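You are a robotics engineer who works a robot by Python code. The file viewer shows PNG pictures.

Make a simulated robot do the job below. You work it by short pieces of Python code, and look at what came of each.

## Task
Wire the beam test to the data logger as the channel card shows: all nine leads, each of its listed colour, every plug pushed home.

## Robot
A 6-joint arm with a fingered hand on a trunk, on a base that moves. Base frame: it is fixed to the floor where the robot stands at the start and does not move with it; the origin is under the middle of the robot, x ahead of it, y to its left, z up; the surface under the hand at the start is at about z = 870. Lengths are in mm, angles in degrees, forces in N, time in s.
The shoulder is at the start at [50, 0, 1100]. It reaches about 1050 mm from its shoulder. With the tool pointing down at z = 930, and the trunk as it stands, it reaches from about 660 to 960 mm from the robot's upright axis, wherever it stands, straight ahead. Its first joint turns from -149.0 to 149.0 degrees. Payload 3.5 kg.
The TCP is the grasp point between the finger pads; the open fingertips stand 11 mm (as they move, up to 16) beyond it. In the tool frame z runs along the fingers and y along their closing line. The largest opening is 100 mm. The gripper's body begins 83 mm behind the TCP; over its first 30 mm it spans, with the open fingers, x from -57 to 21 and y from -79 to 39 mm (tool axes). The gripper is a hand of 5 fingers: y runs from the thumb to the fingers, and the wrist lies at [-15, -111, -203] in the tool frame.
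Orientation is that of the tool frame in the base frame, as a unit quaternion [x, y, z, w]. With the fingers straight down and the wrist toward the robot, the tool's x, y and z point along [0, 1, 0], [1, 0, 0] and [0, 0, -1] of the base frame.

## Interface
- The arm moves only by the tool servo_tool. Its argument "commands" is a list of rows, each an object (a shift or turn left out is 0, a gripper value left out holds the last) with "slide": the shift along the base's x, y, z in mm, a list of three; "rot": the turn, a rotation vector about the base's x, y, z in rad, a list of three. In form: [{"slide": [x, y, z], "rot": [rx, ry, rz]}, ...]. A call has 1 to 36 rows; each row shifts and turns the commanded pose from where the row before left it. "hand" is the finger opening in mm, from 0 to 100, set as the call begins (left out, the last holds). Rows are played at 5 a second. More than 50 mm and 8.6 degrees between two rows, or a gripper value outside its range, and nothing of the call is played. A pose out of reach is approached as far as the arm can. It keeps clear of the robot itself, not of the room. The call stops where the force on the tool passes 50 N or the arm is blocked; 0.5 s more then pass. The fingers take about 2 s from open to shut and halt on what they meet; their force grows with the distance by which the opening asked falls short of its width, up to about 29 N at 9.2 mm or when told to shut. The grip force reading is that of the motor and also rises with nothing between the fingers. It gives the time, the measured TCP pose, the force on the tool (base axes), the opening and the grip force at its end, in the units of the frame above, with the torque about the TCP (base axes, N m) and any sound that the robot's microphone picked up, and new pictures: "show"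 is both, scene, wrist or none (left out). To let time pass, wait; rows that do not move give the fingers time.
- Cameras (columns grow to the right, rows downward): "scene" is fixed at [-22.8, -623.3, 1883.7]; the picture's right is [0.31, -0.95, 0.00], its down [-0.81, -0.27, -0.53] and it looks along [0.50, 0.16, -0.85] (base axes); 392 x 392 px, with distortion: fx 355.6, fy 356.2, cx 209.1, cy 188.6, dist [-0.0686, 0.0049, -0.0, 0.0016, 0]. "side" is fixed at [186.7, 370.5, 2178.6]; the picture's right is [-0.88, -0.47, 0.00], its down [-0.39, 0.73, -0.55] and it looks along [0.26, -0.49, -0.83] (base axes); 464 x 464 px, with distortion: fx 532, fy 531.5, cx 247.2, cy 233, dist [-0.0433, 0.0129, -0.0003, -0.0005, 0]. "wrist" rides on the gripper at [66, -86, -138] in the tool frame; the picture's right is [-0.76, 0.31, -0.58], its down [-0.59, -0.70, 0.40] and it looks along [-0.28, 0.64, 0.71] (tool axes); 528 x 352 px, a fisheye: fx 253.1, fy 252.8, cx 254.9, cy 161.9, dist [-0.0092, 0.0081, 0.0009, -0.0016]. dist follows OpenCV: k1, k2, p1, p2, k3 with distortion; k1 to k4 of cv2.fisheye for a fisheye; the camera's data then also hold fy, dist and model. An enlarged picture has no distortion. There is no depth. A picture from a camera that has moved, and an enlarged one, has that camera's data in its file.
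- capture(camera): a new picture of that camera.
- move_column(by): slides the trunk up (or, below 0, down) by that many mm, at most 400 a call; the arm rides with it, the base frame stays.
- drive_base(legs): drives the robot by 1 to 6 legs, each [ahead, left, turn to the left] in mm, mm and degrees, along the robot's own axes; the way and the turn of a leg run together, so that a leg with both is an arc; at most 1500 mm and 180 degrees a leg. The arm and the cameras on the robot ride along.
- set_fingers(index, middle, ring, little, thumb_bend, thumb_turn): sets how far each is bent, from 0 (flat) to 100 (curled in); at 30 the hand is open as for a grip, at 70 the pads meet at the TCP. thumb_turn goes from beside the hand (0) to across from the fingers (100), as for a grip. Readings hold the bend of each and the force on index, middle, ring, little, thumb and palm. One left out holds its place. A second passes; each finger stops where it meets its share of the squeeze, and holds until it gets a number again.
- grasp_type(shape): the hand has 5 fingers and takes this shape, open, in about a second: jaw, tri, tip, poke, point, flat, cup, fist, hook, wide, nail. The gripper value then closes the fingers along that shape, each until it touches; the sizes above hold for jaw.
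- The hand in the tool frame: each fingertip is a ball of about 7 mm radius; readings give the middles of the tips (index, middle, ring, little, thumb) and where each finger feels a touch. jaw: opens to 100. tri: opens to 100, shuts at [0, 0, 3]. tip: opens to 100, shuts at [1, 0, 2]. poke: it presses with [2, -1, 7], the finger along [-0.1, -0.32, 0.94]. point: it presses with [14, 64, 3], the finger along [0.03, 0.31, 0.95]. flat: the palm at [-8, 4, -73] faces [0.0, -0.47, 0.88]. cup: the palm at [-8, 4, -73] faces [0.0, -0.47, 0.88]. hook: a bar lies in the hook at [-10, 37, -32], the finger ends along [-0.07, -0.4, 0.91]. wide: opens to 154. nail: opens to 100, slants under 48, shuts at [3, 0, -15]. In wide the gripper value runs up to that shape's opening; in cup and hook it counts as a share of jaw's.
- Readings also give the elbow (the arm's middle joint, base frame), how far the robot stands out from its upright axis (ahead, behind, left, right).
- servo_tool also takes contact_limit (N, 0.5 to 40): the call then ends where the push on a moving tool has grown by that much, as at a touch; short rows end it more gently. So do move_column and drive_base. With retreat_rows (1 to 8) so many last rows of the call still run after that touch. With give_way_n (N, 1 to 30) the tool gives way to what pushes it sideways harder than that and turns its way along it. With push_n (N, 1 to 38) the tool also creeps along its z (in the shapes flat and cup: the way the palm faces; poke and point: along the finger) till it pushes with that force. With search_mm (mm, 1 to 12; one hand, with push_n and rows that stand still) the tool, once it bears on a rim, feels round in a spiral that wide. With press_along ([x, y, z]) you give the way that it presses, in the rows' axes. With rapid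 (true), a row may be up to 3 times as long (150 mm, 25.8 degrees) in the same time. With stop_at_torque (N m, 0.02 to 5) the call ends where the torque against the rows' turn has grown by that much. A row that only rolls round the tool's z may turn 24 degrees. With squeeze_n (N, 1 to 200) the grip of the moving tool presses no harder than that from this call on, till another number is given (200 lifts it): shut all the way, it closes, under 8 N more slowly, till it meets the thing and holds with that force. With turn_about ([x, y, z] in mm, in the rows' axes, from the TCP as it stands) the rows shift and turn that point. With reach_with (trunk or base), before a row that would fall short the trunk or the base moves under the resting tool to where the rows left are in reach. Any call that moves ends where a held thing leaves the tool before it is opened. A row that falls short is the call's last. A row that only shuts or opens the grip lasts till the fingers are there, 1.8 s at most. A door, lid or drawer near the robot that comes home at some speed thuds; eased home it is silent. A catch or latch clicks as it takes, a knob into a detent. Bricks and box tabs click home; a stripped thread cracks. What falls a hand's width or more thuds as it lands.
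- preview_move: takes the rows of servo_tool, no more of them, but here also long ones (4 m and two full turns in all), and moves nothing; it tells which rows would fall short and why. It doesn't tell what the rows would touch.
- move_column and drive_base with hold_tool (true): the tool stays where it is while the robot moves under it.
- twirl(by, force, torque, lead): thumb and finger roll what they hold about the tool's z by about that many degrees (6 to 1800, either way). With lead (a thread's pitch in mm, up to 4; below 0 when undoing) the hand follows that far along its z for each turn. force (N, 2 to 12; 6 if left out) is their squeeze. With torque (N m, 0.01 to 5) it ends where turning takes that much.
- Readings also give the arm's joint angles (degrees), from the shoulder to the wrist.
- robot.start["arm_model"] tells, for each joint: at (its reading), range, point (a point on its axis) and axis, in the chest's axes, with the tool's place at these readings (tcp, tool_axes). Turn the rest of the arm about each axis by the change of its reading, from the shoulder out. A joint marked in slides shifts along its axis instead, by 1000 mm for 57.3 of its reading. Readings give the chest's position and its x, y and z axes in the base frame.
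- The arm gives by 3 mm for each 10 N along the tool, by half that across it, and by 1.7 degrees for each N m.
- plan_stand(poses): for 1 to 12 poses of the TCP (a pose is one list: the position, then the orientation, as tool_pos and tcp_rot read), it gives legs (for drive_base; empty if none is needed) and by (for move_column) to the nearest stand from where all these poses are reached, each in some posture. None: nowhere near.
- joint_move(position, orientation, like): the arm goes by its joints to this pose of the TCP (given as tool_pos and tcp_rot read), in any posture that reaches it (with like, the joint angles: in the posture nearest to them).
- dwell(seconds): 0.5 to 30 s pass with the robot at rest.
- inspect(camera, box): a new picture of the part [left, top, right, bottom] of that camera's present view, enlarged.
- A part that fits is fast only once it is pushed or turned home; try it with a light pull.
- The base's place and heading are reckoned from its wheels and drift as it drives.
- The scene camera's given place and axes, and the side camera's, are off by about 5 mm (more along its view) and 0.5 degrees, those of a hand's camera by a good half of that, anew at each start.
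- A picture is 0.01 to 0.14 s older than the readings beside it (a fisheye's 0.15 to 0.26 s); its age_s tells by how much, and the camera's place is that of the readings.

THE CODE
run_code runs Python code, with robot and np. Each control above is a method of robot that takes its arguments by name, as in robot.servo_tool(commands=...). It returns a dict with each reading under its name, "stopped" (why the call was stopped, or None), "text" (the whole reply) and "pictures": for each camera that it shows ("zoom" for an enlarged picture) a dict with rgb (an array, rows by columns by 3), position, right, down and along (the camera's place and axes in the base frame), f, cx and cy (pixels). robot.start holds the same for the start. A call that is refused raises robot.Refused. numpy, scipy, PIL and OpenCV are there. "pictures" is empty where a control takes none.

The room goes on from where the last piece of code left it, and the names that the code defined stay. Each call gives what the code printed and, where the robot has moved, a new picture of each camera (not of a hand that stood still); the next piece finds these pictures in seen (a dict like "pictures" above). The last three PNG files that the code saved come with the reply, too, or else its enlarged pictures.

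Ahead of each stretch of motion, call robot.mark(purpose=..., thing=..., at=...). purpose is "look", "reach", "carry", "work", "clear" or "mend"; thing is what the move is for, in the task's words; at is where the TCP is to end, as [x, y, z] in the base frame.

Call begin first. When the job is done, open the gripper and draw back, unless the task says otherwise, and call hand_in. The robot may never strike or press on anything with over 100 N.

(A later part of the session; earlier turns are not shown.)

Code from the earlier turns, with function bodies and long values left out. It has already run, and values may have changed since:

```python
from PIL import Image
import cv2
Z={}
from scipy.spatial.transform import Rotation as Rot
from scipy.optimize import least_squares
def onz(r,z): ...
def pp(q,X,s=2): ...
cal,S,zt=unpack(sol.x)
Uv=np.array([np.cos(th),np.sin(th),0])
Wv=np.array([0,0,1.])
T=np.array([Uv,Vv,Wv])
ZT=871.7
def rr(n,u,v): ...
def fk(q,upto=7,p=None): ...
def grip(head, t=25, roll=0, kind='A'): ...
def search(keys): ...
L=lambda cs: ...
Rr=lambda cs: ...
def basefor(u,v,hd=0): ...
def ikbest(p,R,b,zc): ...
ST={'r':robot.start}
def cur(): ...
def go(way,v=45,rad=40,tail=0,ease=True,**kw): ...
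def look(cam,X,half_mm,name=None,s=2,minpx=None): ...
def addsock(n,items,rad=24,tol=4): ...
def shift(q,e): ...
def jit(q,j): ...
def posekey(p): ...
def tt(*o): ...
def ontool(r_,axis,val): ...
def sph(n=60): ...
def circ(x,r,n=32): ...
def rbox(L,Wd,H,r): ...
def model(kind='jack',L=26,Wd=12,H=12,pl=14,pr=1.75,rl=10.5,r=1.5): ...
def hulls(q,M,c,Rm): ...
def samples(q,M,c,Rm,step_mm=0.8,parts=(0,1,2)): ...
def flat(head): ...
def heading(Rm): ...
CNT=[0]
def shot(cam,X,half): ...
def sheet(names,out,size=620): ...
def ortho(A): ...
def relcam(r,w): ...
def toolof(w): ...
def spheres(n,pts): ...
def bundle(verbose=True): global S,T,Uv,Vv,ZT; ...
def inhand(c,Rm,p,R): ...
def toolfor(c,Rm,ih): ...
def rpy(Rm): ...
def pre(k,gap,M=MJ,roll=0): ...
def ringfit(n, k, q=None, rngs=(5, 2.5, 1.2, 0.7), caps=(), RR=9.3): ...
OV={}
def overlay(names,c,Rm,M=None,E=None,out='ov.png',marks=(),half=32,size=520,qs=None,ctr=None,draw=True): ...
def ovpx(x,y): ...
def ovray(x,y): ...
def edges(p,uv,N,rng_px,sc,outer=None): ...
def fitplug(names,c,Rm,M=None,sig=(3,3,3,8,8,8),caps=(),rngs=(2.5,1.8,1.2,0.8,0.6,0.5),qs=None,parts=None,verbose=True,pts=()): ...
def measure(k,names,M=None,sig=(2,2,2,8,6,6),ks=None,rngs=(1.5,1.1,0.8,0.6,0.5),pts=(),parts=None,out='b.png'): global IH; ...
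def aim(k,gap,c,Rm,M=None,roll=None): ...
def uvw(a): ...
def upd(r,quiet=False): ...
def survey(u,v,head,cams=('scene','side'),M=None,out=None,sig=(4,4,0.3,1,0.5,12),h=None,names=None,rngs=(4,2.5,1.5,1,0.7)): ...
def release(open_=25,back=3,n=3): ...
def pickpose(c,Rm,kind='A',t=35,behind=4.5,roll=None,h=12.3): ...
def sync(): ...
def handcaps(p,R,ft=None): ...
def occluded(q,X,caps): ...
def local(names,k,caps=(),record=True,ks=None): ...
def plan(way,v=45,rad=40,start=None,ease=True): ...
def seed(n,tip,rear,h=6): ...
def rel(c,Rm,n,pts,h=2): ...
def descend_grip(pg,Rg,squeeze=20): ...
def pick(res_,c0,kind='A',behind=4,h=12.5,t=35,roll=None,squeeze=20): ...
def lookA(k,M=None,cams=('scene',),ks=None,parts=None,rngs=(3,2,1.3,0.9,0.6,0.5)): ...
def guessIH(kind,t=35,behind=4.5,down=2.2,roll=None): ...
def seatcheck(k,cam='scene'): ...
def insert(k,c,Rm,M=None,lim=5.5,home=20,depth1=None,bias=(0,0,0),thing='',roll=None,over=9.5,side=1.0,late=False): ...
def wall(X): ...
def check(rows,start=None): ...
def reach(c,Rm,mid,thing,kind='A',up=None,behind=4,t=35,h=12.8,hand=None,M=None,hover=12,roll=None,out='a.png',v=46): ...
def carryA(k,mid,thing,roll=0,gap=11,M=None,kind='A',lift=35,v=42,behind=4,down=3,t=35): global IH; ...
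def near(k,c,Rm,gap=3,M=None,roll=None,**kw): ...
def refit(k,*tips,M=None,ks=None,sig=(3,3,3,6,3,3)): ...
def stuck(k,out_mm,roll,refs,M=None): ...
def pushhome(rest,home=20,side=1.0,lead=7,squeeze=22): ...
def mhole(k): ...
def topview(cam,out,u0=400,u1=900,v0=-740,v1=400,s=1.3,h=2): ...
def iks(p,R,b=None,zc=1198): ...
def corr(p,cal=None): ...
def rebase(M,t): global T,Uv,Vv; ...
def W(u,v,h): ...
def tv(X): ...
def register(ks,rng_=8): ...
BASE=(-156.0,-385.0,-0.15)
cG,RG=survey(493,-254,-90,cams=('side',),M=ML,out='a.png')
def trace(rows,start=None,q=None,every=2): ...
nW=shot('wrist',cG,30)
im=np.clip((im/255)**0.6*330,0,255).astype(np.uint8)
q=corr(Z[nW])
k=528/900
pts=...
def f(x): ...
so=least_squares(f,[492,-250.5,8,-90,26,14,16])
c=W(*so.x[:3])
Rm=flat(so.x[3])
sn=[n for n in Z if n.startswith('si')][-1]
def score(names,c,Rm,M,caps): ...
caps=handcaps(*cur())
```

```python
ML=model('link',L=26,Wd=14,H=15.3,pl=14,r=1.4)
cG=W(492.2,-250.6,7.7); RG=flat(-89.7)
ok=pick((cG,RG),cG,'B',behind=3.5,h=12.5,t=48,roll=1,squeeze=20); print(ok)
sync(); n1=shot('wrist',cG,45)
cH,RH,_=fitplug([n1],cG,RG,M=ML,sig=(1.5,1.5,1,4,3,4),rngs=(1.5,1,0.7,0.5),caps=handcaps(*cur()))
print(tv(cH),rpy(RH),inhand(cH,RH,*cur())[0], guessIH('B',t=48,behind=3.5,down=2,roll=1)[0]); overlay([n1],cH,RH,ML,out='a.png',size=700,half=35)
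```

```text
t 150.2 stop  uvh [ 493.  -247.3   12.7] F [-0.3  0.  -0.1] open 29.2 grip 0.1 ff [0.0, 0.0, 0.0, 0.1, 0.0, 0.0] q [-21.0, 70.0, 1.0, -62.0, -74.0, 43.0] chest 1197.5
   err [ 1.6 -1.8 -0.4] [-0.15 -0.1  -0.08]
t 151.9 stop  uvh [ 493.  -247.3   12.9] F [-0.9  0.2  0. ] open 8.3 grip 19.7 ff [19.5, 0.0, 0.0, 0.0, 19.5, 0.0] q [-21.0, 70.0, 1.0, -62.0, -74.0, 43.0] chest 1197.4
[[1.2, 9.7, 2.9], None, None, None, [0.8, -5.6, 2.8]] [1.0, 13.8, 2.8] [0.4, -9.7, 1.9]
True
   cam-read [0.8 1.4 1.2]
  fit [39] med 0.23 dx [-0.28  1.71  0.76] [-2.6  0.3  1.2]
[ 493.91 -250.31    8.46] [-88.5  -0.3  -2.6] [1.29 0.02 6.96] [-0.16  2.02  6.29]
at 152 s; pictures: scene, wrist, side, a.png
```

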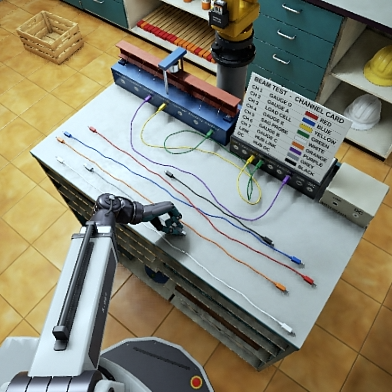

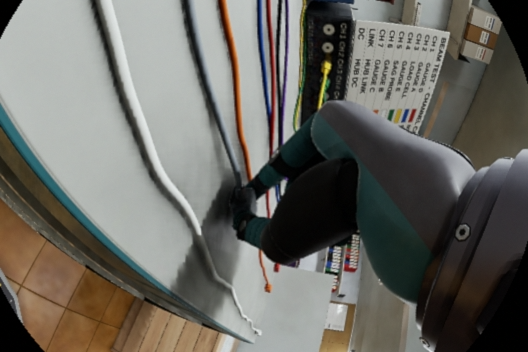

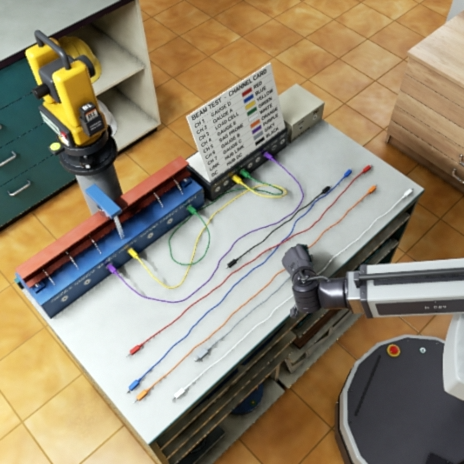

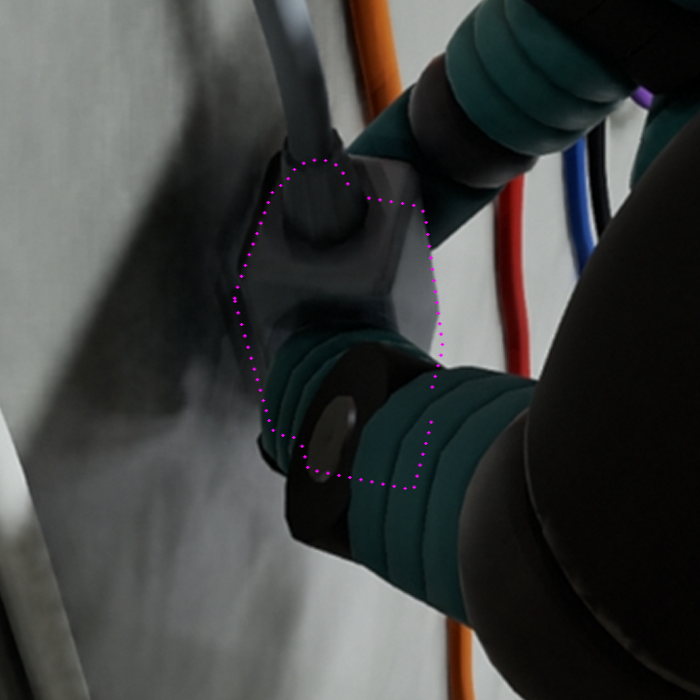

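```python
p,R=cur()
way2=[(p+[0,0,20]+Uv*3,R),(W(565,-265,150),grip(-84,48,-12,'B')),(W(590,-300,400),grip(-68,48,-62,'B')),(W(700,-480,402),grip(-55,48,-85,'B'))]
rows2=plan(way2,36,60); q2=trace(rows2,every=1); check(rows2)
```

```text
0 [ 495. -246.   23.] [-21.3, 71.1, 0.7, -61.4, -74.6, 42.2] 2.5
1 [ 502. -248.   41.] [-20.6, 73.2, 0.6, -61.0, -75.1, 39.9] 2.2
2 [ 516. -251.   67.] [-18.6, 77.2, 0.8, -57.9, -75.1, 31.7] 2.8
3 [ 534. -256.   98.] [-16.3, 81.7, 1.3, -54.5, -75.8, 22.8] 4.4
4 [ 550. -261.  129.] [-14.3, 86.0, 1.8, -51.3, -77.1, 14.7] 6.4
5 [ 562. -266.  162.] [-12.7, 90.2, 2.4, -48.6, -79.3, 7.4] 8.5
6 [ 567. -270.  184.] [-11.5, 93.1, 3.3, -45.6, -83.0, -0.9] 11.6
7 [ 571. -273.  210.] [-10.5, 96.1, 4.3, -43.2, -87.4, -8.9] 14.9
8 [ 574. -278.  240.] [-9.6, 99.2, 5.3, -41.4, -92.2, -16.6] 18.5
9 [ 577. -282.  269.] [-8.8, 101.8, 6.4, -40.3, -97.1, -23.9] 17.9
10 [ 580. -286.  298.] [-8.0, 104.2, 7.6, -39.7, -101.9, -30.8] 13.1
11 [ 583. -290.  328.] [-7.3, 106.3, 8.8, -39.6, -106.7, -37.6] 8.3
12 [ 586. -295.  356.] [-6.6, 108.0, 10.0, -40.0, -111.2, -44.3] 3.8
13 [ 592. -304.  377.] [-5.6, 109.0, 11.1, -40.8, -114.8, -51.0] 0.2
14 [ 604. -323.  394.] [-3.9, 109.4, 12.1, -42.5, -116.6, -58.2] -1.6
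15 [ 622. -352.  401.] [-1.3, 109.0, 12.7, -44.5, -116.0, -65.0] -1.0
16 [ 641. -383.  401.] [1.2, 108.2, 13.3, -46.3, -114.8, -71.0] 0.2
17 [ 659. -413.  401.] [3.7, 107.3, 13.9, -48.1, -113.4, -76.8] 1.6
18 [ 676. -440.  402.] [5.7, 106.5, 14.4, -49.7, -111.9, -81.8] 3.1
19 [ 688. -460.  402.] [7.2, 106.0, 14.9, -50.9, -110.8, -85.4] 4.2
20 [ 695. -472.  402.] [8.1, 105.6, 15.1, -51.7, -110.1, -87.5] 4.9
21 [ 699. -478.  402.] [8.6, 105.5, 15.3, -52.1, -109.7, -88.6] 5.3
22 [ 700. -480.  402.] [8.7, 105.4, 15.3, -52.2, -109.6, -89.0] 5.4
   check margin (-1.6, 14, [-4.0, 109.0, 12.0, -43.0, -117.0, -58.0]) clear (34.0, 0, 4)
at 152 s; pictures: none, as the robot has not moved
```

```python
def pitched(R,head,a):
    f=flat(head); return Rot.from_rotvec(-f[:,1]*np.radians(a)).as_matrix()@R
for hd,ro,pi_ in [(-68,-62,0),(-55,-62,0),(-50,-50,0),(-68,-62,15),(-68,-62,-15),(-60,-45,0),(-45,-70,0),(-60,-60,10)]:
    print(hd,ro,pi_,iks(W(600,-315,398),pitched(grip(hd,48,ro,'B'),hd,pi_))[:1])
```

```text
-68 -62 0 [([-4.0, 110.0, 12.0, -42.0, -117.0, -55.0], -1.6)]
-55 -62 0 [([-6.0, 111.0, 10.0, -41.0, -110.0, -65.0], 5.0)]
-50 -50 0 [([-5.0, 114.0, 8.0, -36.0, -101.0, -63.0], 14.5)]
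-68 -62 15 [([-8.0, 107.0, 11.0, -56.0, -114.0, -54.0], 1.5)]
-68 -62 -15 [([-0.0, 112.0, 13.0, -26.0, -120.0, -56.0], -4.7)]
-60 -45 0 [([-5.0, 114.0, 8.0, -37.0, -102.0, -52.0], 13.1)]
-45 -70 0 [([-7.0, 110.0, 10.0, -44.0, -109.0, -77.0], 5.9)]
-60 -60 10 [([-8.0, 109.0, 10.0, -51.0, -108.0, -59.0], 6.6)]
at 152 s; pictures: none, as the robot has not moved
```

```python
p,R=cur()
way2=[(p+[0,0,20]+Uv*3,R),(W(565,-265,150),grip(-82,48,-10,'B')),(W(592,-300,398),grip(-62,48,-48,'B')),(W(700,-480,400),grip(-55,48,-85,'B'))]
m,cl=check(plan(way2,36,60)); assert m>1
robot.mark(purpose='carry',thing='grey lead, right plug, to HUB LINK',at=(S['HLINK']-Uv*42).tolist())
r=go(way2,v=36,rad=60,tail=1); print(r['fingertips'][0],r['fingertips'][4]); sync()
n1=shot('scene',W(680,-450,120),230); n2=shot('side',W(680,-450,120),230); sheet([n1,n2],'a.png',700)
```

```text
check margin (2.2, 1, [-21.0, 73.0, 1.0, -61.0, -75.0, 40.0]) clear (34.0, 0, 4)
t 155.0 stop  uvh [ 596.  -308.1  381. ] F [ 0.3 -0.6  0.3] open 8.0 grip 19.9 ff [19.8, 0.0, 0.1, 0.0, 19.6, 0.0] q [-5.0, 112.0, 9.0, -37.0, -104.0, -50.0] chest 1197.4
  >> out of reach, approached as far as the arm can: row 14 (row 14: the arm would meet the robot's body; short by 28.0 mm and 6.0 degrees)
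   err [-104.   171.9  -19. ] [ 20.1 -32.1  -7. ]
[1.8, 13.6, 2.4] [0.4, -10.3, 3.6]
   cam-read [ 0.3  1.2 -0.2]
at 156 s; pictures: scene, wrist, side, a.png
```

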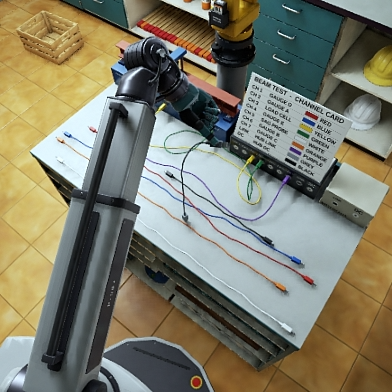

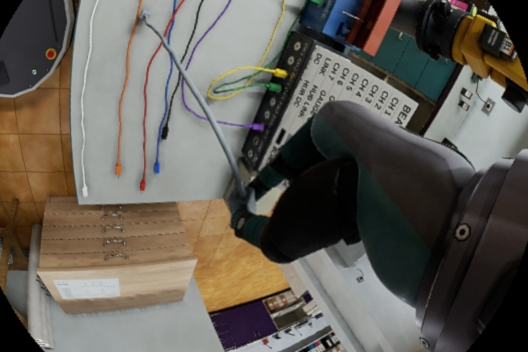

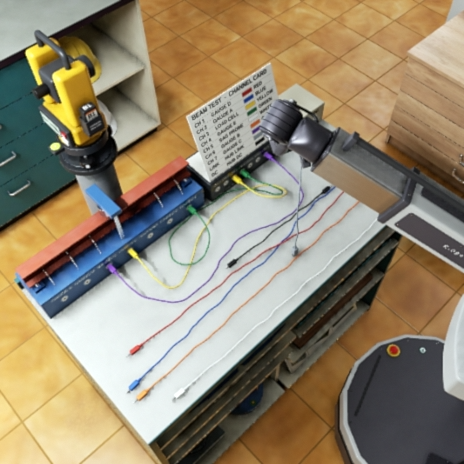

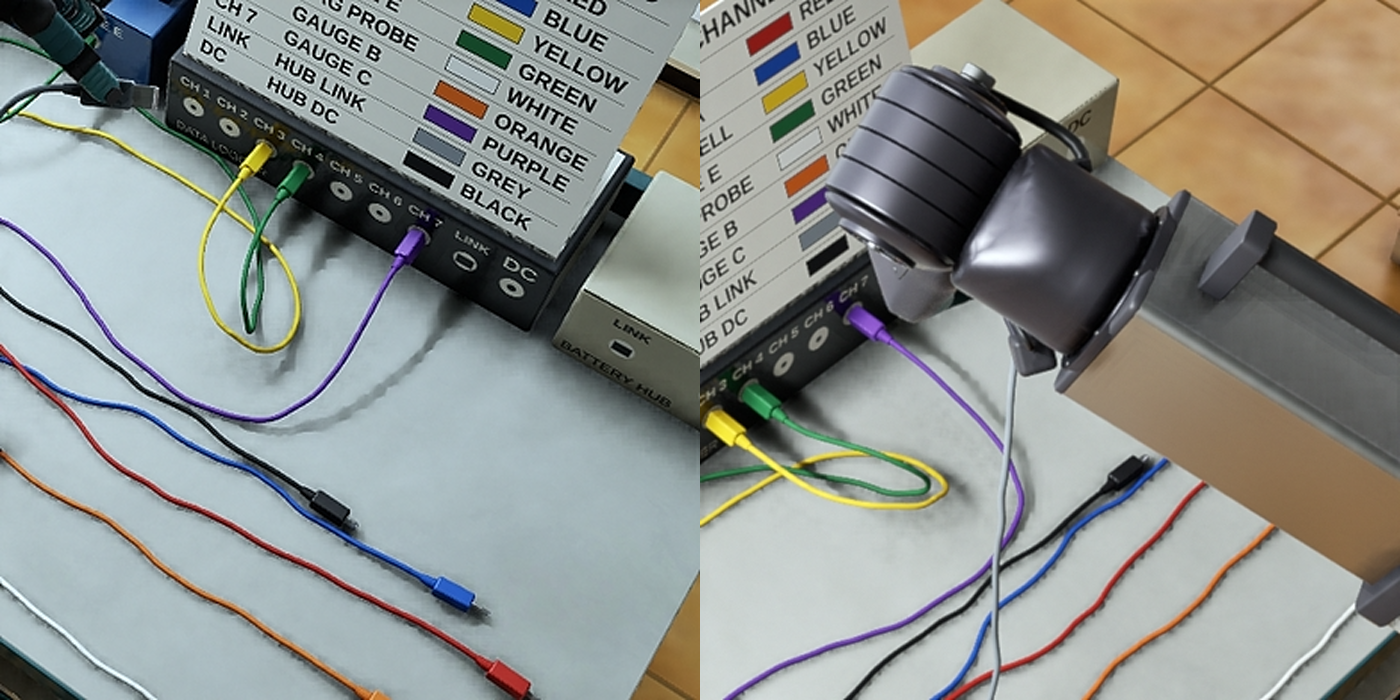

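```python
n1=shot('scene',W(545,-250,20),70); n2=shot('side',W(545,-250,20),70); sheet([n1,n2],'a.png',600)
p,R=cur()
way2=[(W(630,-355,392),grip(-60,48,-55,'B')),(W(700,-480,398),grip(-55,48,-85,'B'))]
rows=plan(way2,25,60); trace(rows); print(robot.preview_move(commands=rows)['text'][:300])
```

```text
0 [ 600. -312.  382.] [-4.9, 111.8, 8.9, -37.3, -104.1, -51.0] 10.9
2 [ 619. -340.  388.] [-2.0, 111.4, 10.0, -37.9, -104.7, -56.9] 10.3
4 [ 641. -375.  392.] [1.2, 110.4, 11.2, -39.6, -105.7, -64.0] 9.3
6 [ 658. -406.  394.] [3.6, 108.8, 12.6, -42.9, -107.7, -71.9] 7.3
8 [ 678. -441.  396.] [6.1, 107.1, 13.9, -47.0, -108.9, -80.0] 6.1
10 [ 693. -468.  397.] [7.9, 105.7, 14.8, -50.5, -109.3, -86.1] 5.7
12 [ 699. -479.  398.] [8.6, 105.2, 15.2, -51.9, -109.4, -88.5] 5.6
13 [ 700. -480.  398.] [8.7, 105.1, 15.2, -52.1, -109.4, -88.7] 5.6
would fall short: row 1, 2, 3, 4, 5, 6, 7, 8, 9, 10, 11, 12, 13 (row 1: the arm would meet the robot's body; short by 5.0 mm and 1.0 degrees; no clear posture reaches the last pose from here; it does with the base 141.0 mm ahead and 141.0 to the left; it does with the tool turned by [17.0, -9.0, 23.
at 156 s; pictures: scene, wrist, side, a.png
```

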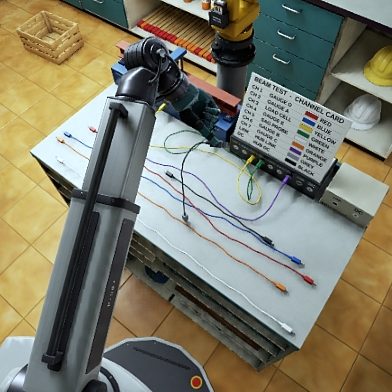

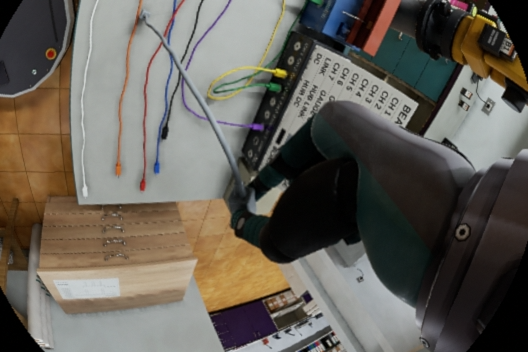

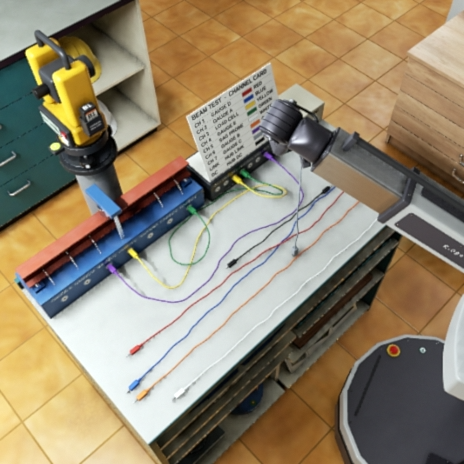

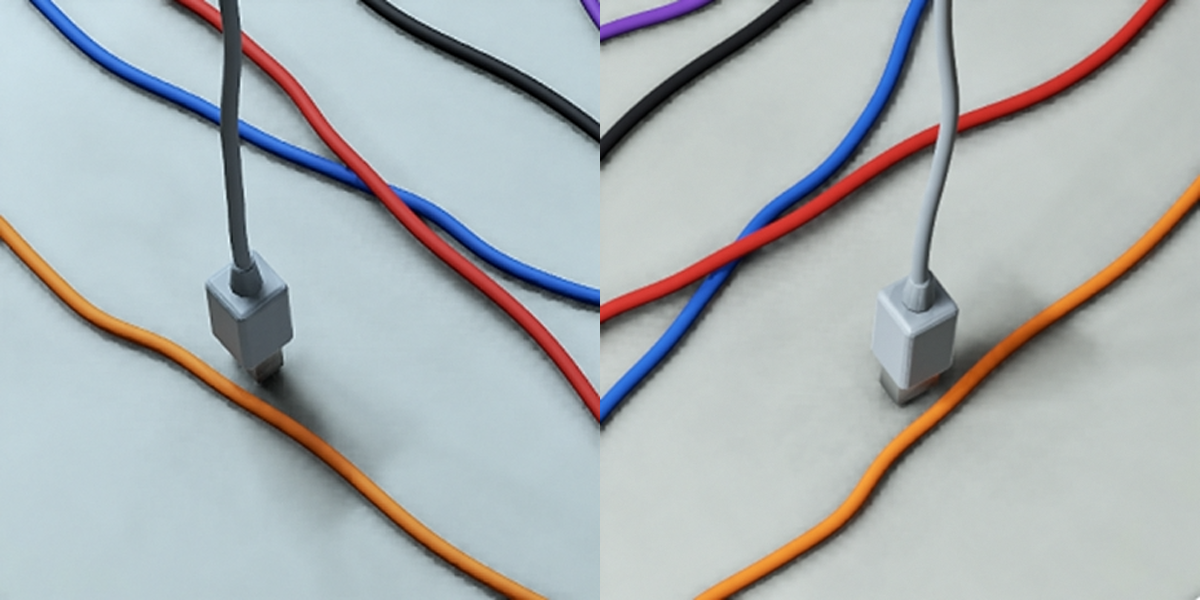

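```python
def tri(a,b):
    A=np.zeros((3,3));bb=np.zeros(3)
    for o,d in (a,b):
        d=d/np.linalg.norm(d); P_=np.eye(3)-np.outer(d,d); A+=P_; bb+=P_@o
    return np.linalg.solve(A,bb)
def rs(n,x,y,size):
    k=Z[n]['rgb'].shape[1]*2/size; k2=Z[n]['rgb'].shape[0]*2/size; return rr(n,x*k,y*k2)
print(tv(tri(rs(n1,266,378,600),rs(n2,305,398,600))), tv(tri(rs(n1,245,266,600),rs(n2,319,282,600))))
def pvw(way,v=30,rad=60):
    rows=plan(way,v,rad); t=robot.preview_move(commands=rows[:36])['text'].split('\n')[0]; return t[:260]
for P_,o in [((700,-480,398),(-55,-85)),((700,-480,380),(-55,-85)),((700,-480,360),(-55,-85)),((620,-340,378),(-60,-70)),((600,-312,378),(-62,-70))]:
    Rr=grip(o[0],48,o[1],'B'); p,R=cur()
    rows=[{'slide':(W(*P_)-p).tolist(),'rot':Rot.from_matrix(Rr@R.T).as_rotvec().tolist()}]
    print(P_,o,iks(W(*P_),Rr)[:1],robot.preview_move(commands=rows)['text'].split('\n')[0][:420])
```

```text
[ 536.39 -246.46   -9.43] [ 535.85 -244.03   46.85]
(700, -480, 398) (-55, -85) [([9.0, 105.0, 15.0, -52.0, -109.0, -89.0], 5.6)] would fall short: row 1 (row 1: the arm would meet the robot's body; short by 202.0 mm and 39.0 degrees; no clear posture reaches the last pose from here; it does with the base 141.0 mm ahead and 141.0 to the left; it does with the tool turned by [17.0, -9.0, 23.0] degrees about the base axes; with reach_with the robot looks for a place from which the rows are in reach)
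(700, -480, 380) (-55, -85) [([9.0, 104.0, 15.0, -52.0, -109.0, -88.0], 6.4)] would fall short: row 1 (row 1: the arm would meet the robot's body; short by 200.0 mm and 38.0 degrees; no clear posture reaches the last pose from here; it does with the base 141.0 mm ahead and 141.0 to the left; it does with the tool turned by [17.0, -9.0, 23.0] degrees about the base axes; with reach_with the robot looks for a place from which the rows are in reach)
(700, -480, 360) (-55, -85) [([9.0, 102.0, 15.0, -51.0, -108.0, -86.0], 7.4)] would fall short: row 1 (row 1: the arm would meet the robot's body; short by 201.0 mm and 38.0 degrees; no clear posture reaches the last pose from here; it does with the base 141.0 mm ahead and 141.0 to the left; it does with the tool turned by [17.0, -9.0, 23.0] degrees about the base axes; with reach_with the robot looks for a place from which the rows are in reach)
(620, -340, 378) (-60, -70) [([-3.0, 107.0, 12.0, -44.0, -114.0, -67.0], 1.0)] would fall short: row 1 (row 1: the arm would meet the robot's body; short by 41.0 mm and 23.0 degrees; no clear posture reaches the last pose from here; it does with the base 318.0 mm ahead and 318.0 to the left; with reach_with the robot looks for a place from which the rows are in reach)
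(600, -312, 378) (-62, -70) [([-5.0, 107.0, 12.0, -44.0, -117.0, -63.0], -2.2)] would fall short: row 1 (row 1: the arm would meet the robot's body; short by 7.0 mm and 23.0 degrees; no clear posture reaches the last pose from here; it does with the base 318.0 mm ahead and 318.0 to the left and the trunk moved by -150.0; with reach_with the robot looks for a place from which the rows are in reach)
at 156 s; pictures: scene, wrist, side
```

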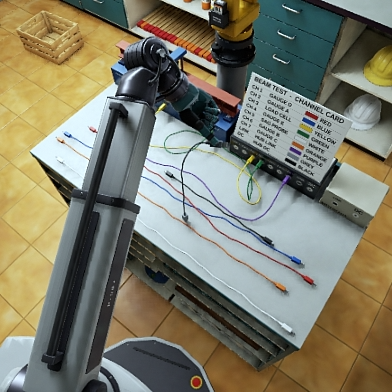

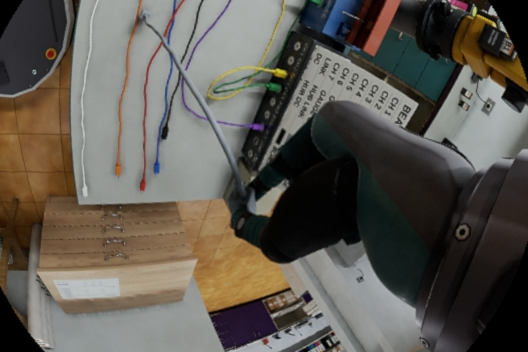

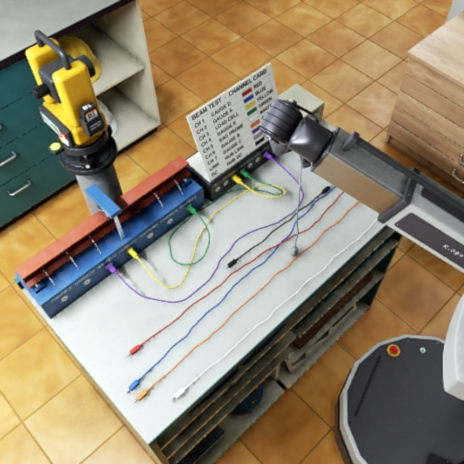

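```python
p,R=cur()
for mid,end in [((-48,-48),(-40,-88)),((-45,-50),(-35,-88))]:
    way2=[(W(612,-325,398),grip(mid[0],48,mid[1],'B')),(W(712,-500,400),grip(end[0],48,end[1],'B'))]
    rows=plan(way2,28,40); trace(rows,every=3); print(robot.preview_move(commands=rows)['text'].split('\n')[0][:300])
```

```text
0 [ 598. -308.  382.] [-5.3, 112.0, 8.7, -37.1, -103.4, -51.0] 11.6
3 [ 613. -328.  395.] [-3.1, 113.7, 7.9, -34.3, -98.0, -62.6] 17.0
6 [ 641. -376.  399.] [0.8, 111.8, 9.4, -38.0, -99.4, -75.6] 15.6
9 [ 676. -436.  399.] [5.2, 108.8, 11.3, -44.4, -100.1, -88.2] 14.9
12 [ 704. -487.  400.] [8.5, 106.2, 12.8, -50.8, -99.2, -98.3] 15.8
15 [ 712. -500.  400.] [9.4, 105.5, 13.1, -52.6, -98.8, -100.9] 16.2
would fall short: row 2, 3, 4, 5, 6, 7, 8, 9, 10, 11, 12, 13, 14, 15 (row 2: the arm would meet the robot's body; short by 5.0 mm and 3.0 degrees; another posture of the arm reaches the last pose; with reach_with the robot looks for a place from which the rows are in reach)
0 [ 597. -308.  382.] [-5.3, 112.0, 8.7, -37.1, -103.5, -51.1] 11.5
3 [ 609. -322.  393.] [-3.9, 113.4, 7.9, -35.0, -99.0, -62.8] 16.0
6 [ 636. -368.  398.] [-0.0, 112.3, 8.8, -37.2, -98.2, -77.2] 16.8
9 [ 673. -432.  399.] [4.7, 109.3, 10.5, -43.6, -97.8, -90.8] 17.2
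12 [ 704. -486.  400.] [8.4, 106.6, 11.8, -49.9, -96.0, -101.4] 19.0
15 [ 712. -500.  400.] [9.4, 105.8, 12.2, -51.6, -95.3, -104.1] 19.7
would fall short: row 2, 3, 4, 5, 6, 7, 8, 9, 10, 11, 12, 13, 14, 15 (row 2: the arm would meet the robot's body; short by 4.0 mm and 3.0 degrees; another posture of the arm reaches the last pose; with reach_with the robot looks for a place from which the rows are in reach)
at 156 s; pictures: scene, wrist, side
```

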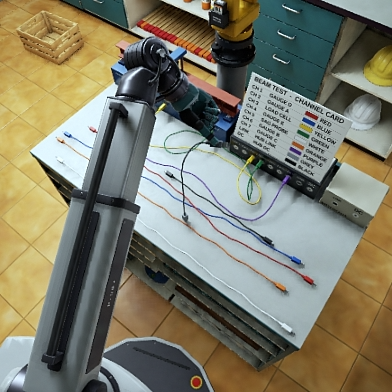

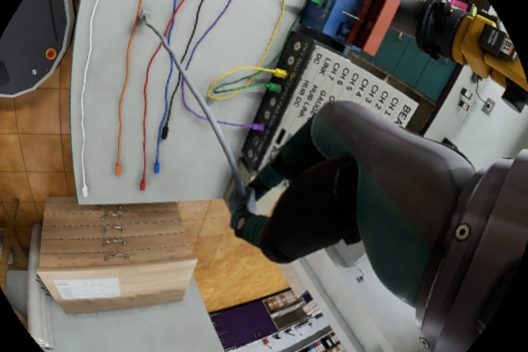

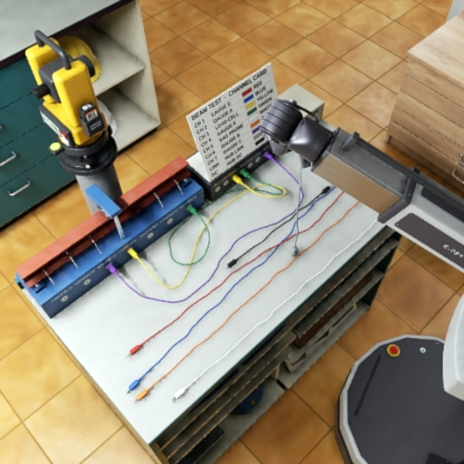

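```python
q0=np.array(ST['r']['joint angles'],float); print(q0)
def fkw(q):
    a,B=fk(q); Rb=Rot.from_euler('z',BASE[2],degrees=True).as_matrix(); return Rb@a+[BASE[0],BASE[1],ST['r']['chest position'][2]],Rb@B
def probe(*dqs):
    pa,Ra=fkw(q0); rows=[]; q=q0.copy()
    for dq in dqs:
        n=max(1,int(np.abs(dq).max()/4))
        for i in range(n):
            q=q+np.array(dq)/n; pb,Rb=fkw(q); rows.append({'slide':(pb-pa).tolist(),'rot':Rot.from_matrix(Rb@Ra.T).as_rotvec().tolist()}); pa,Ra=pb,Rb
    t=robot.preview_move(commands=rows)['text'].split('\n')[0]; print(dqs,len(rows),t[:150])
probe([0,4,0,0,0,0,0]); probe([0,0,0,0,0,-6,0]); probe([0,0,0,0,0,0,-40]); probe([0,0,0,0,0,0,40]); probe([0,0,0,0,0,12,0],[0,8,0,0,0,0,0]); probe([0,0,0,0,0,12,0],[0,0,0,0,0,0,-60]); probe([0,0,0,0,0,24,0],[0,0,0,0,0,0,-60]);probe([0,0,0,4,0,0,0])
```

```text
[  -4.8  111.8    0.     8.7  -36.9 -103.7  -50. ]
([0, 4, 0, 0, 0, 0, 0],) 1 every row is in reach
([0, 0, 0, 0, 0, -6, 0],) 1 would fall short: row 1 (row 1: the arm would meet the robot's body; short by 25.0 mm and 6.0 degrees; no clear posture reaches the last pose from her
([0, 0, 0, 0, 0, 0, -40],) 10 would fall short: row 1, 2, 3, 4, 5, 6, 7, 8, 9, 10 (row 1: the arm would meet the robot's body; short by 2.0 mm and 4.0 degrees; no clear posture rea
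([0, 0, 0, 0, 0, 0, 40],) 10 every row is in reach
([0, 0, 0, 0, 0, 12, 0], [0, 8, 0, 0, 0, 0, 0]) 5 every row is in reach
([0, 0, 0, 0, 0, 12, 0], [0, 0, 0, 0, 0, 0, -60]) 18 would fall short: row 8, 9, 10, 11, 12, 13, 14, 15, 16, 17, 18 (row 8: the arm would meet the robot's body; short by 3.0 mm and 4.0 degrees; another p
([0, 0, 0, 0, 0, 24, 0], [0, 0, 0, 0, 0, 0, -60]) 21 every row is in reach
([0, 0, 0, 4, 0, 0, 0],) 1 every row is in reach
at 156 s; pictures: scene, wrist, side
```

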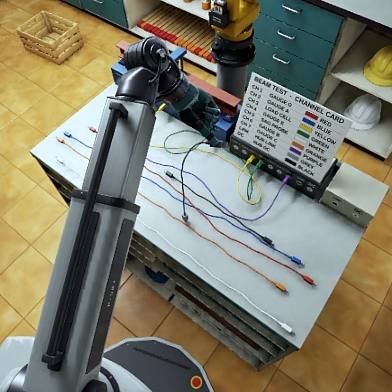

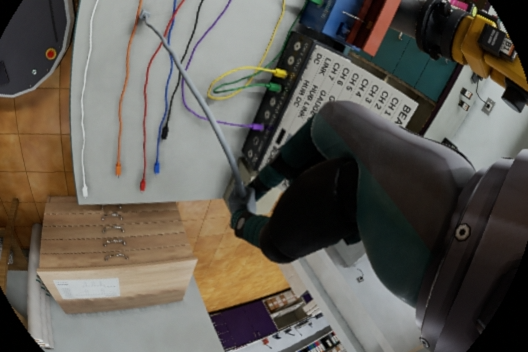

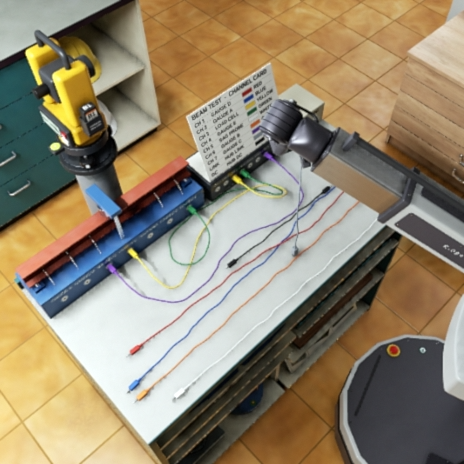

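```python
def pvw(way,v=30,rad=60):
    rows=plan(way,v,rad); t=robot.preview_move(commands=rows[:36])['text'].split('\n')[0]; print('   preview:',t[:200]); return t.startswith('every')
p,R=cur()
for mid,end in [((-40,-40),(-18,-88)),((-35,-35),(-12,-88))]:
    way2=[(W(625,-320,400),grip(mid[0],48,mid[1],'B')),(W(742,-495,402),grip(end[0],48,end[1],'B'))]
    rows=plan(way2,28,40); trace(rows,every=3)
    if pvw(way2,28,40):
        robot.mark(purpose='carry',thing='grey lead, right plug, to HUB LINK',at=(S['HLINK']-Uv*42).tolist())
        r=go(way2,v=28,rad=40,tail=1); print(r['fingertips'][0],r['fingertips'][4]); sync()
        n1=shot('scene',W(680,-470,20),110); n2=shot('side',W(680,-470,20),110); sheet([n1,n2],'a.png',700)
        break
```

```text
0 [ 598. -308.  382.] [-5.3, 112.0, 8.6, -36.9, -103.2, -50.7] 11.8
3 [ 612. -314.  391.] [-3.8, 114.0, 7.4, -32.6, -95.6, -59.0] 19.4
6 [ 636. -338.  400.] [-0.0, 115.1, 6.8, -27.5, -88.8, -71.8] 22.9
9 [ 665. -380.  401.] [2.7, 112.9, 8.2, -32.4, -89.4, -85.3] 25.1
12 [ 697. -428.  401.] [5.8, 110.4, 9.4, -38.0, -87.9, -98.6] 27.1
15 [ 728. -474.  402.] [8.8, 107.8, 10.3, -43.7, -84.8, -110.7] 30.2
18 [ 741. -494.  402.] [10.1, 106.7, 10.6, -46.3, -82.9, -115.7] 29.2
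19 [ 742. -495.  402.] [10.2, 106.7, 10.7, -46.4, -82.8, -116.0] 29.1
   preview: would fall short: row 8, 9, 10, 11, 12, 13, 14, 15, 16, 17, 18, 19 (row 8: the arm would meet the robot's body; short by 7.0 mm and 2.0 degrees; another posture of the arm reaches the last pose; with 
0 [ 597. -307.  382.] [-5.3, 112.0, 8.6, -36.9, -103.2, -50.6] 11.8
3 [ 608. -312.  389.] [-3.9, 114.0, 7.2, -32.2, -95.5, -57.5] 19.5
6 [ 625. -324.  397.] [-0.2, 116.1, 5.6, -23.5, -86.0, -68.3] 19.7
9 [ 646. -351.  400.] [2.2, 115.3, 6.3, -24.2, -85.2, -80.5] 21.8
12 [ 674. -393.  401.] [4.7, 113.1, 7.5, -29.3, -85.2, -93.1] 24.9
15 [ 702. -436.  401.] [7.2, 110.7, 8.5, -35.1, -83.6, -105.1] 27.3
18 [ 730. -476.  402.] [9.7, 108.3, 9.3, -40.9, -80.5, -116.1] 29.7
21 [ 741. -494.  402.] [10.9, 107.2, 9.6, -43.5, -78.7, -120.7] 30.8
22 [ 742. -495.  402.] [11.0, 107.2, 9.6, -43.7, -78.6, -120.9] 30.8
   preview: every row is in reach
t 161.5 stop  uvh [ 739.8 -496.8  400.9] F [-0.5 -0.2 -0.2] open 8.0 grip 20.0 ff [20.0, 0.1, 0.0, 0.0, 19.6, 0.1] q [12.0, 107.0, 10.0, -44.0, -78.0, -121.0] chest 1198.7
   err [-2.2 -1.8 -1.1] [ 0.08 -0.19  0.04]
[1.4, 13.4, 3.4] [0.4, -10.3, 3.6]
   cam-read [1. 0. 1.]
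at 165 s; pictures: scene, wrist, side, a.png
```

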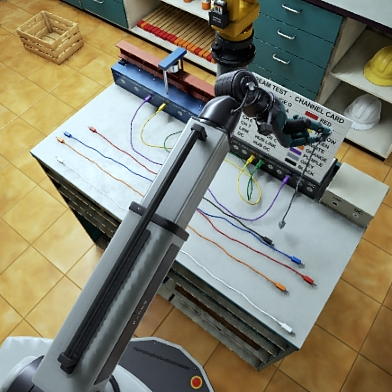

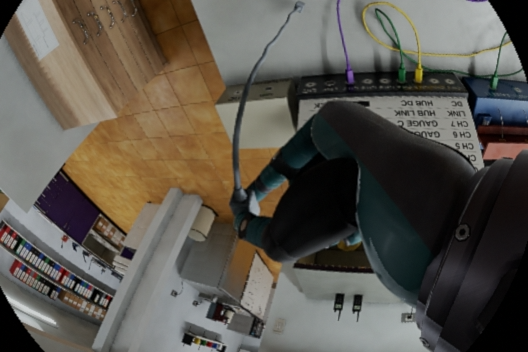

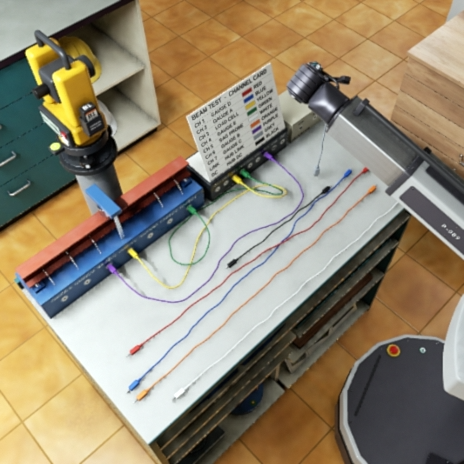

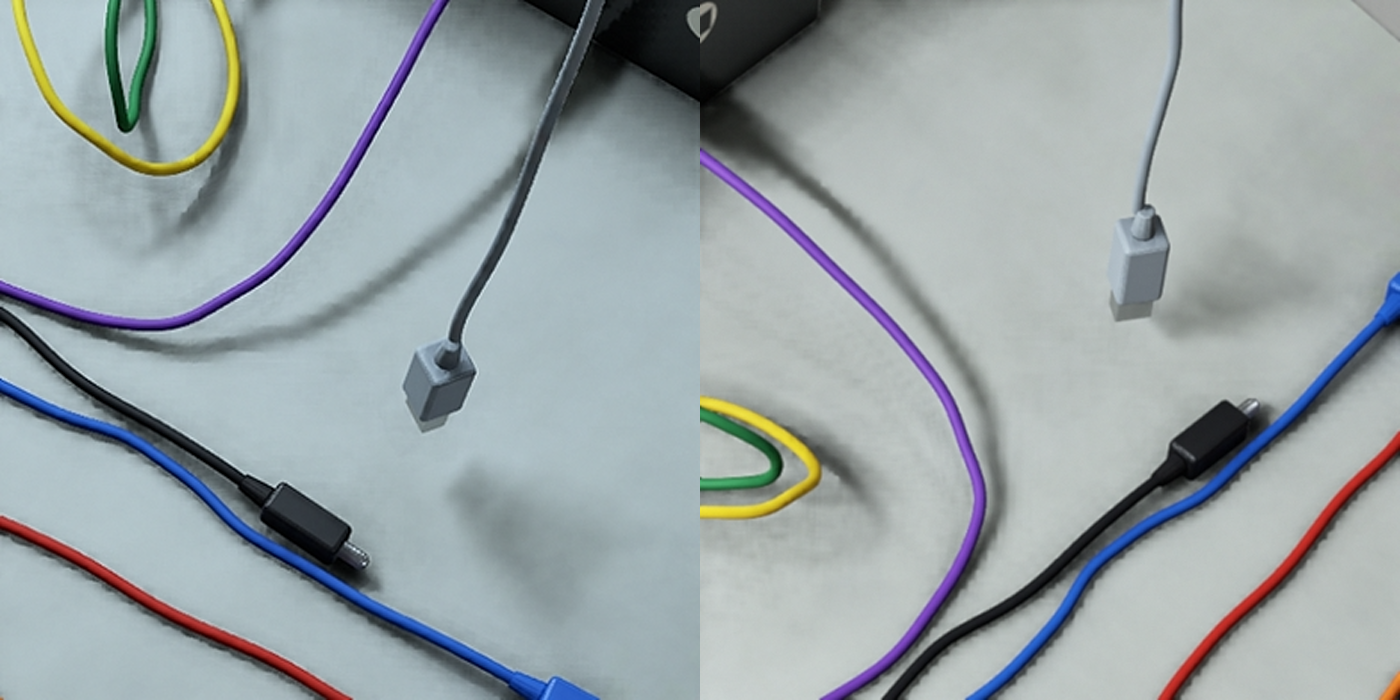

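```python
n1=shot('scene',W(675,-490,40),60); n2=shot('side',W(675,-490,40),60); sheet([n1,n2],'b.png',600)
a=tri(rs('sc%d'%(CNT[0]-3),432,428,700),rs('si%d'%(CNT[0]-2),431,319,700)); b=tri(rs('sc%d'%(CNT[0]-3),452,343,700),rs('si%d'%(CNT[0]-2),446,211,700)); print(tv(a),tv(b))
c0=a+(b-a)*27/50.5
best=[]
for az in range(0,180,30):
    z=flat(az)[:,0]; x=-Wv; Rm=np.array([x,np.cross(z,x),z]).T
    c2,R2,_=fitplug([n1,n2],c0,Rm,M=ML,sig=(4,4,4,15,6,6),rngs=(4,2.5,1.5,1,0.7),verbose=False)
    print(az,tv(c2).round(1),(T@R2[:,0]).round(2),np.degrees(np.arctan2(*(T@R2[:,2])[[1,0]])).round(),score([n1,n2],c2,R2,ML,()))
```

```text
[ 675.78 -504.26   11.7 ] [ 674.75 -500.07   68.77]
0 [ 672.6 -500.3   44.7] [ 0.06 -0.01 -1.  ] -31.0 [[0.177, 0.192], [0.183, 0.278]]
30 [ 672.7 -500.2   44.6] [-0.03 -0.   -1.  ] 56.0 [[0.17, 0.093], [0.097, 0.09]]
60 [ 672.7 -500.1   44.6] [-0.03 -0.   -1.  ] 57.0 [[0.171, 0.094], [0.099, 0.094]]
90 [ 672.7 -500.1   44.6] [-0.03 -0.   -1.  ] 57.0 [[0.169, 0.092], [0.097, 0.093]]
120 [ 669.8 -500.7   45.2] [-0.03 -0.01 -1.  ] 129.0 [[0.181, 0.267], [0.341, 0.396]]
150 [ 672.7 -500.2   44.3] [ 0.07  0.01 -1.  ] 148.0 [[0.148, 0.167], [0.161, 0.31]]
at 169 s; pictures: b.png
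```

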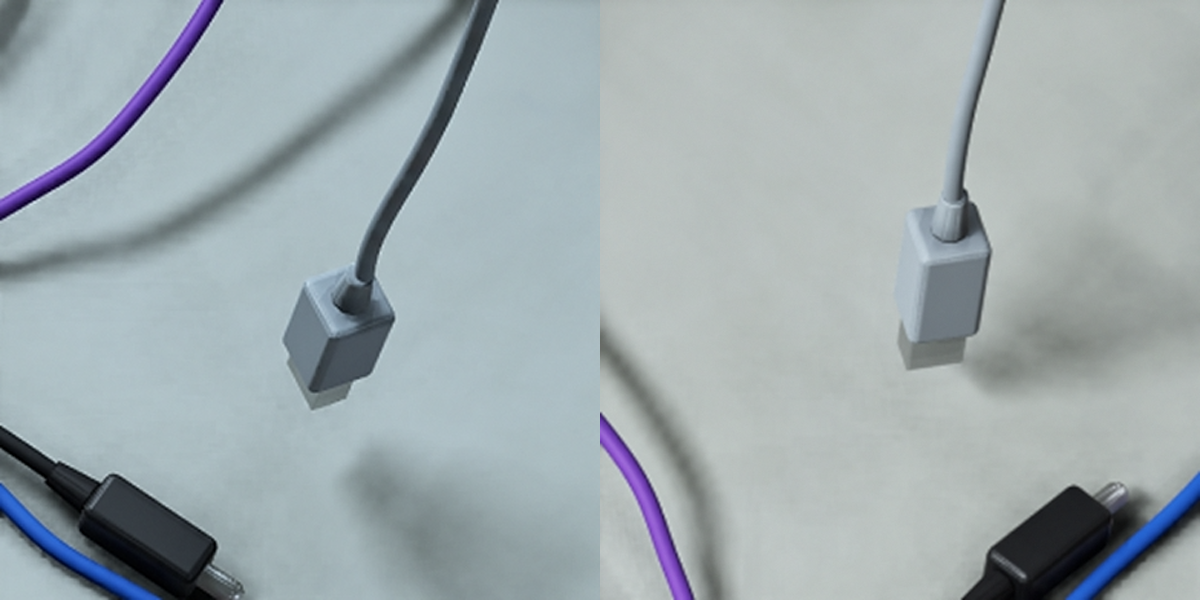

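```python
p,R=cur()
way=[(W(815,-480,390),grip(-10,48,-90,'B')),(W(800,-515,345),grip(-10,48,-95,'B')),(W(755,-590,285),grip(-12,48,-95,'B')),(W(720,-630,185),grip(-10,48,-90,'B'))]
rows=plan(way,24,50); trace(rows,every=3); check(rows)
if pvw(way,24,50):
    r=go(way,v=24,rad=50,tail=1); print(r['fingertips'][0],r['fingertips'][4]); sync()
    n1=shot('scene',W(720,-530,40),150); n2=shot('side',W(720,-530,40),150); sheet([n1,n2],'a.png',700)
```

```text
0 [ 746. -496.  401.] [11.1, 106.9, 9.7, -43.6, -78.1, -120.7] 31.1
3 [ 798. -486.  390.] [10.7, 104.5, 12.2, -44.8, -75.8, -120.7] 23.7
6 [ 795. -522.  341.] [13.0, 99.4, 11.2, -49.4, -70.8, -120.5] 27.2
9 [ 768. -569.  301.] [16.7, 96.2, 9.4, -49.4, -66.9, -119.5] 33.0
12 [ 742. -604.  249.] [20.3, 92.2, 7.8, -47.8, -61.3, -118.5] 27.2
15 [ 725. -625.  198.] [23.0, 88.0, 6.7, -45.7, -55.6, -117.7] 23.2
18 [ 720. -630.  185.] [23.8, 86.9, 6.4, -45.2, -54.0, -117.5] 22.3
   check margin (22.3, 18, [24.0, 87.0, 6.0, -45.0, -54.0, -118.0]) clear (100.7, 15, 3)
   preview: every row is in reach
t 177.6 stop  uvh [ 718.3 -630.8  183.9] F [ 0.3  1.8 -0.7] open 7.3 grip 19.8 ff [20.9, 0.0, 0.1, 0.0, 20.8, 0.0] q [24.0, 87.0, 6.0, -46.0, -54.0, -118.0] chest 1198.7
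   err [-1.7 -0.8 -1.1] [-0.37  0.17 -0.15]
[1.4, 13.4, 3.4] [0.4, -10.3, 3.6]
   cam-read [0.3 0.3 0.1]
at 178 s; pictures: scene, wrist, side, a.png
```

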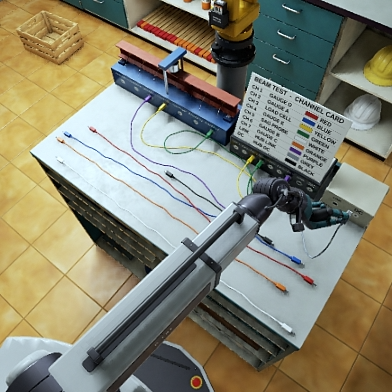

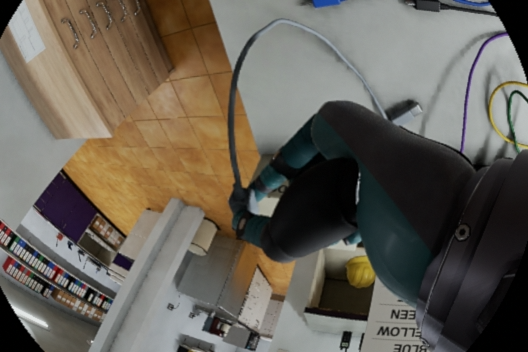

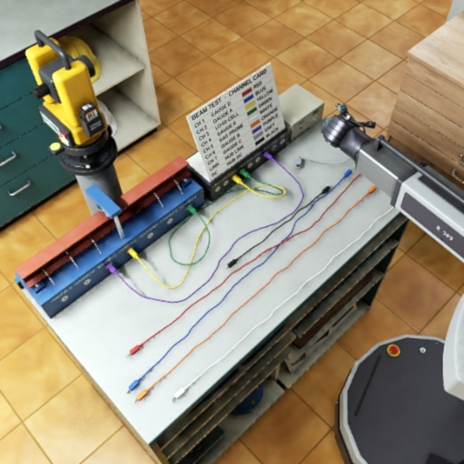

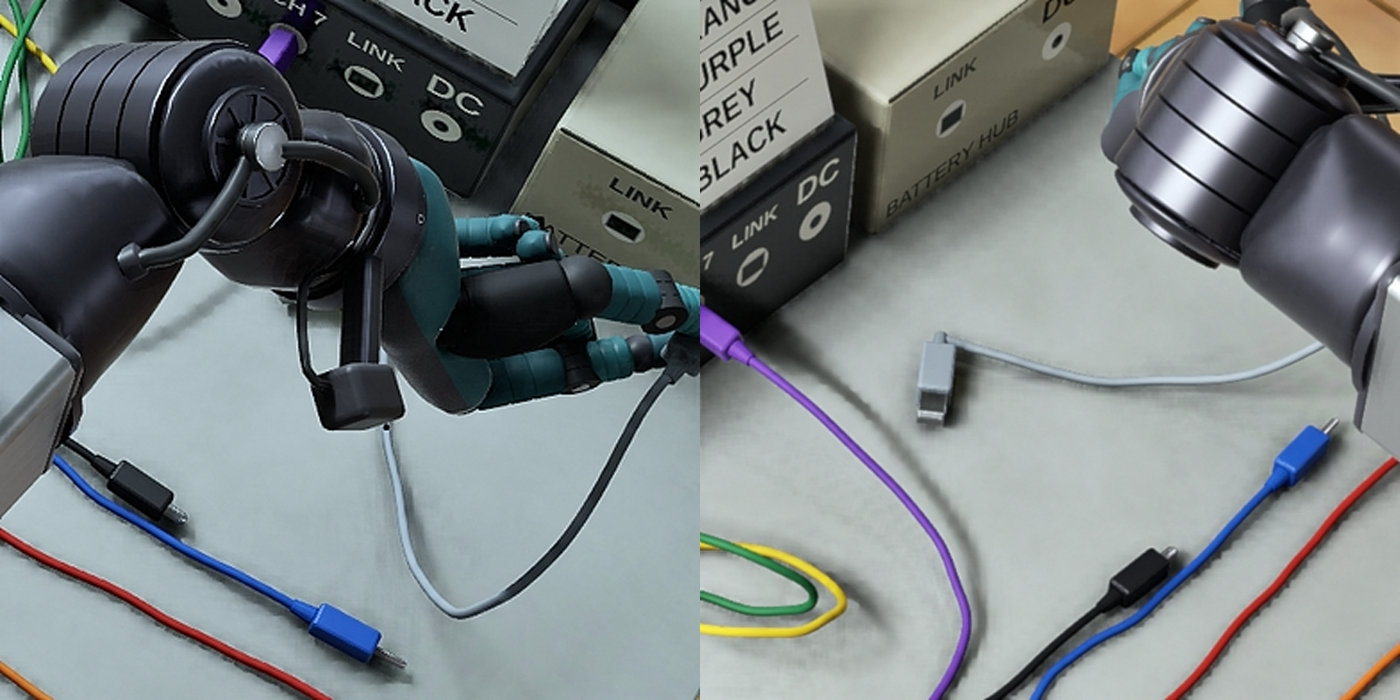

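```python
X=onz(rs(n2,236,372,700),ZT+8); print(tv(X))
MLf=model('link',L=26,Wd=14,H=15.3,pl=14,r=1.4)
n3=shot('side',X,45); n4=shot('wrist',X,60); sheet([n3,n4],'a.png',700)
def rolled(head,roll): return flat(head)@Rot.from_euler('x',roll,degrees=True).as_matrix()
for ro in (0,90):
    c2,R2,_=fitplug([n3],X,rolled(125,ro),M=ML,sig=(4,0.5 if ro else 4,4 if ro else 0.5,3,10,10),rngs=(4,2.5,1.5,1,0.7)); print(ro,tv(c2).round(1),rpy(R2),score([n3],c2,R2,ML,()))
```

```text
[ 763.61 -509.72    8.  ]
  fit [144] med 0.3 dx [ 1.43  0.34 -0.03] [ 5.2 -0.6  3. ]
0 [ 762.5 -508.7    8. ] [128.    0.7   5.1] [[0.174, 0.211]]
  fit [152] med 0.26 dx [ 1.82 -0.04 -0.34] [-1.1  2.6 -2.3]
90 [ 762.3 -508.4    8. ] [127.6  -2.3  87.4] [[0.192, 0.142]]
at 178 s; pictures: a.png
```

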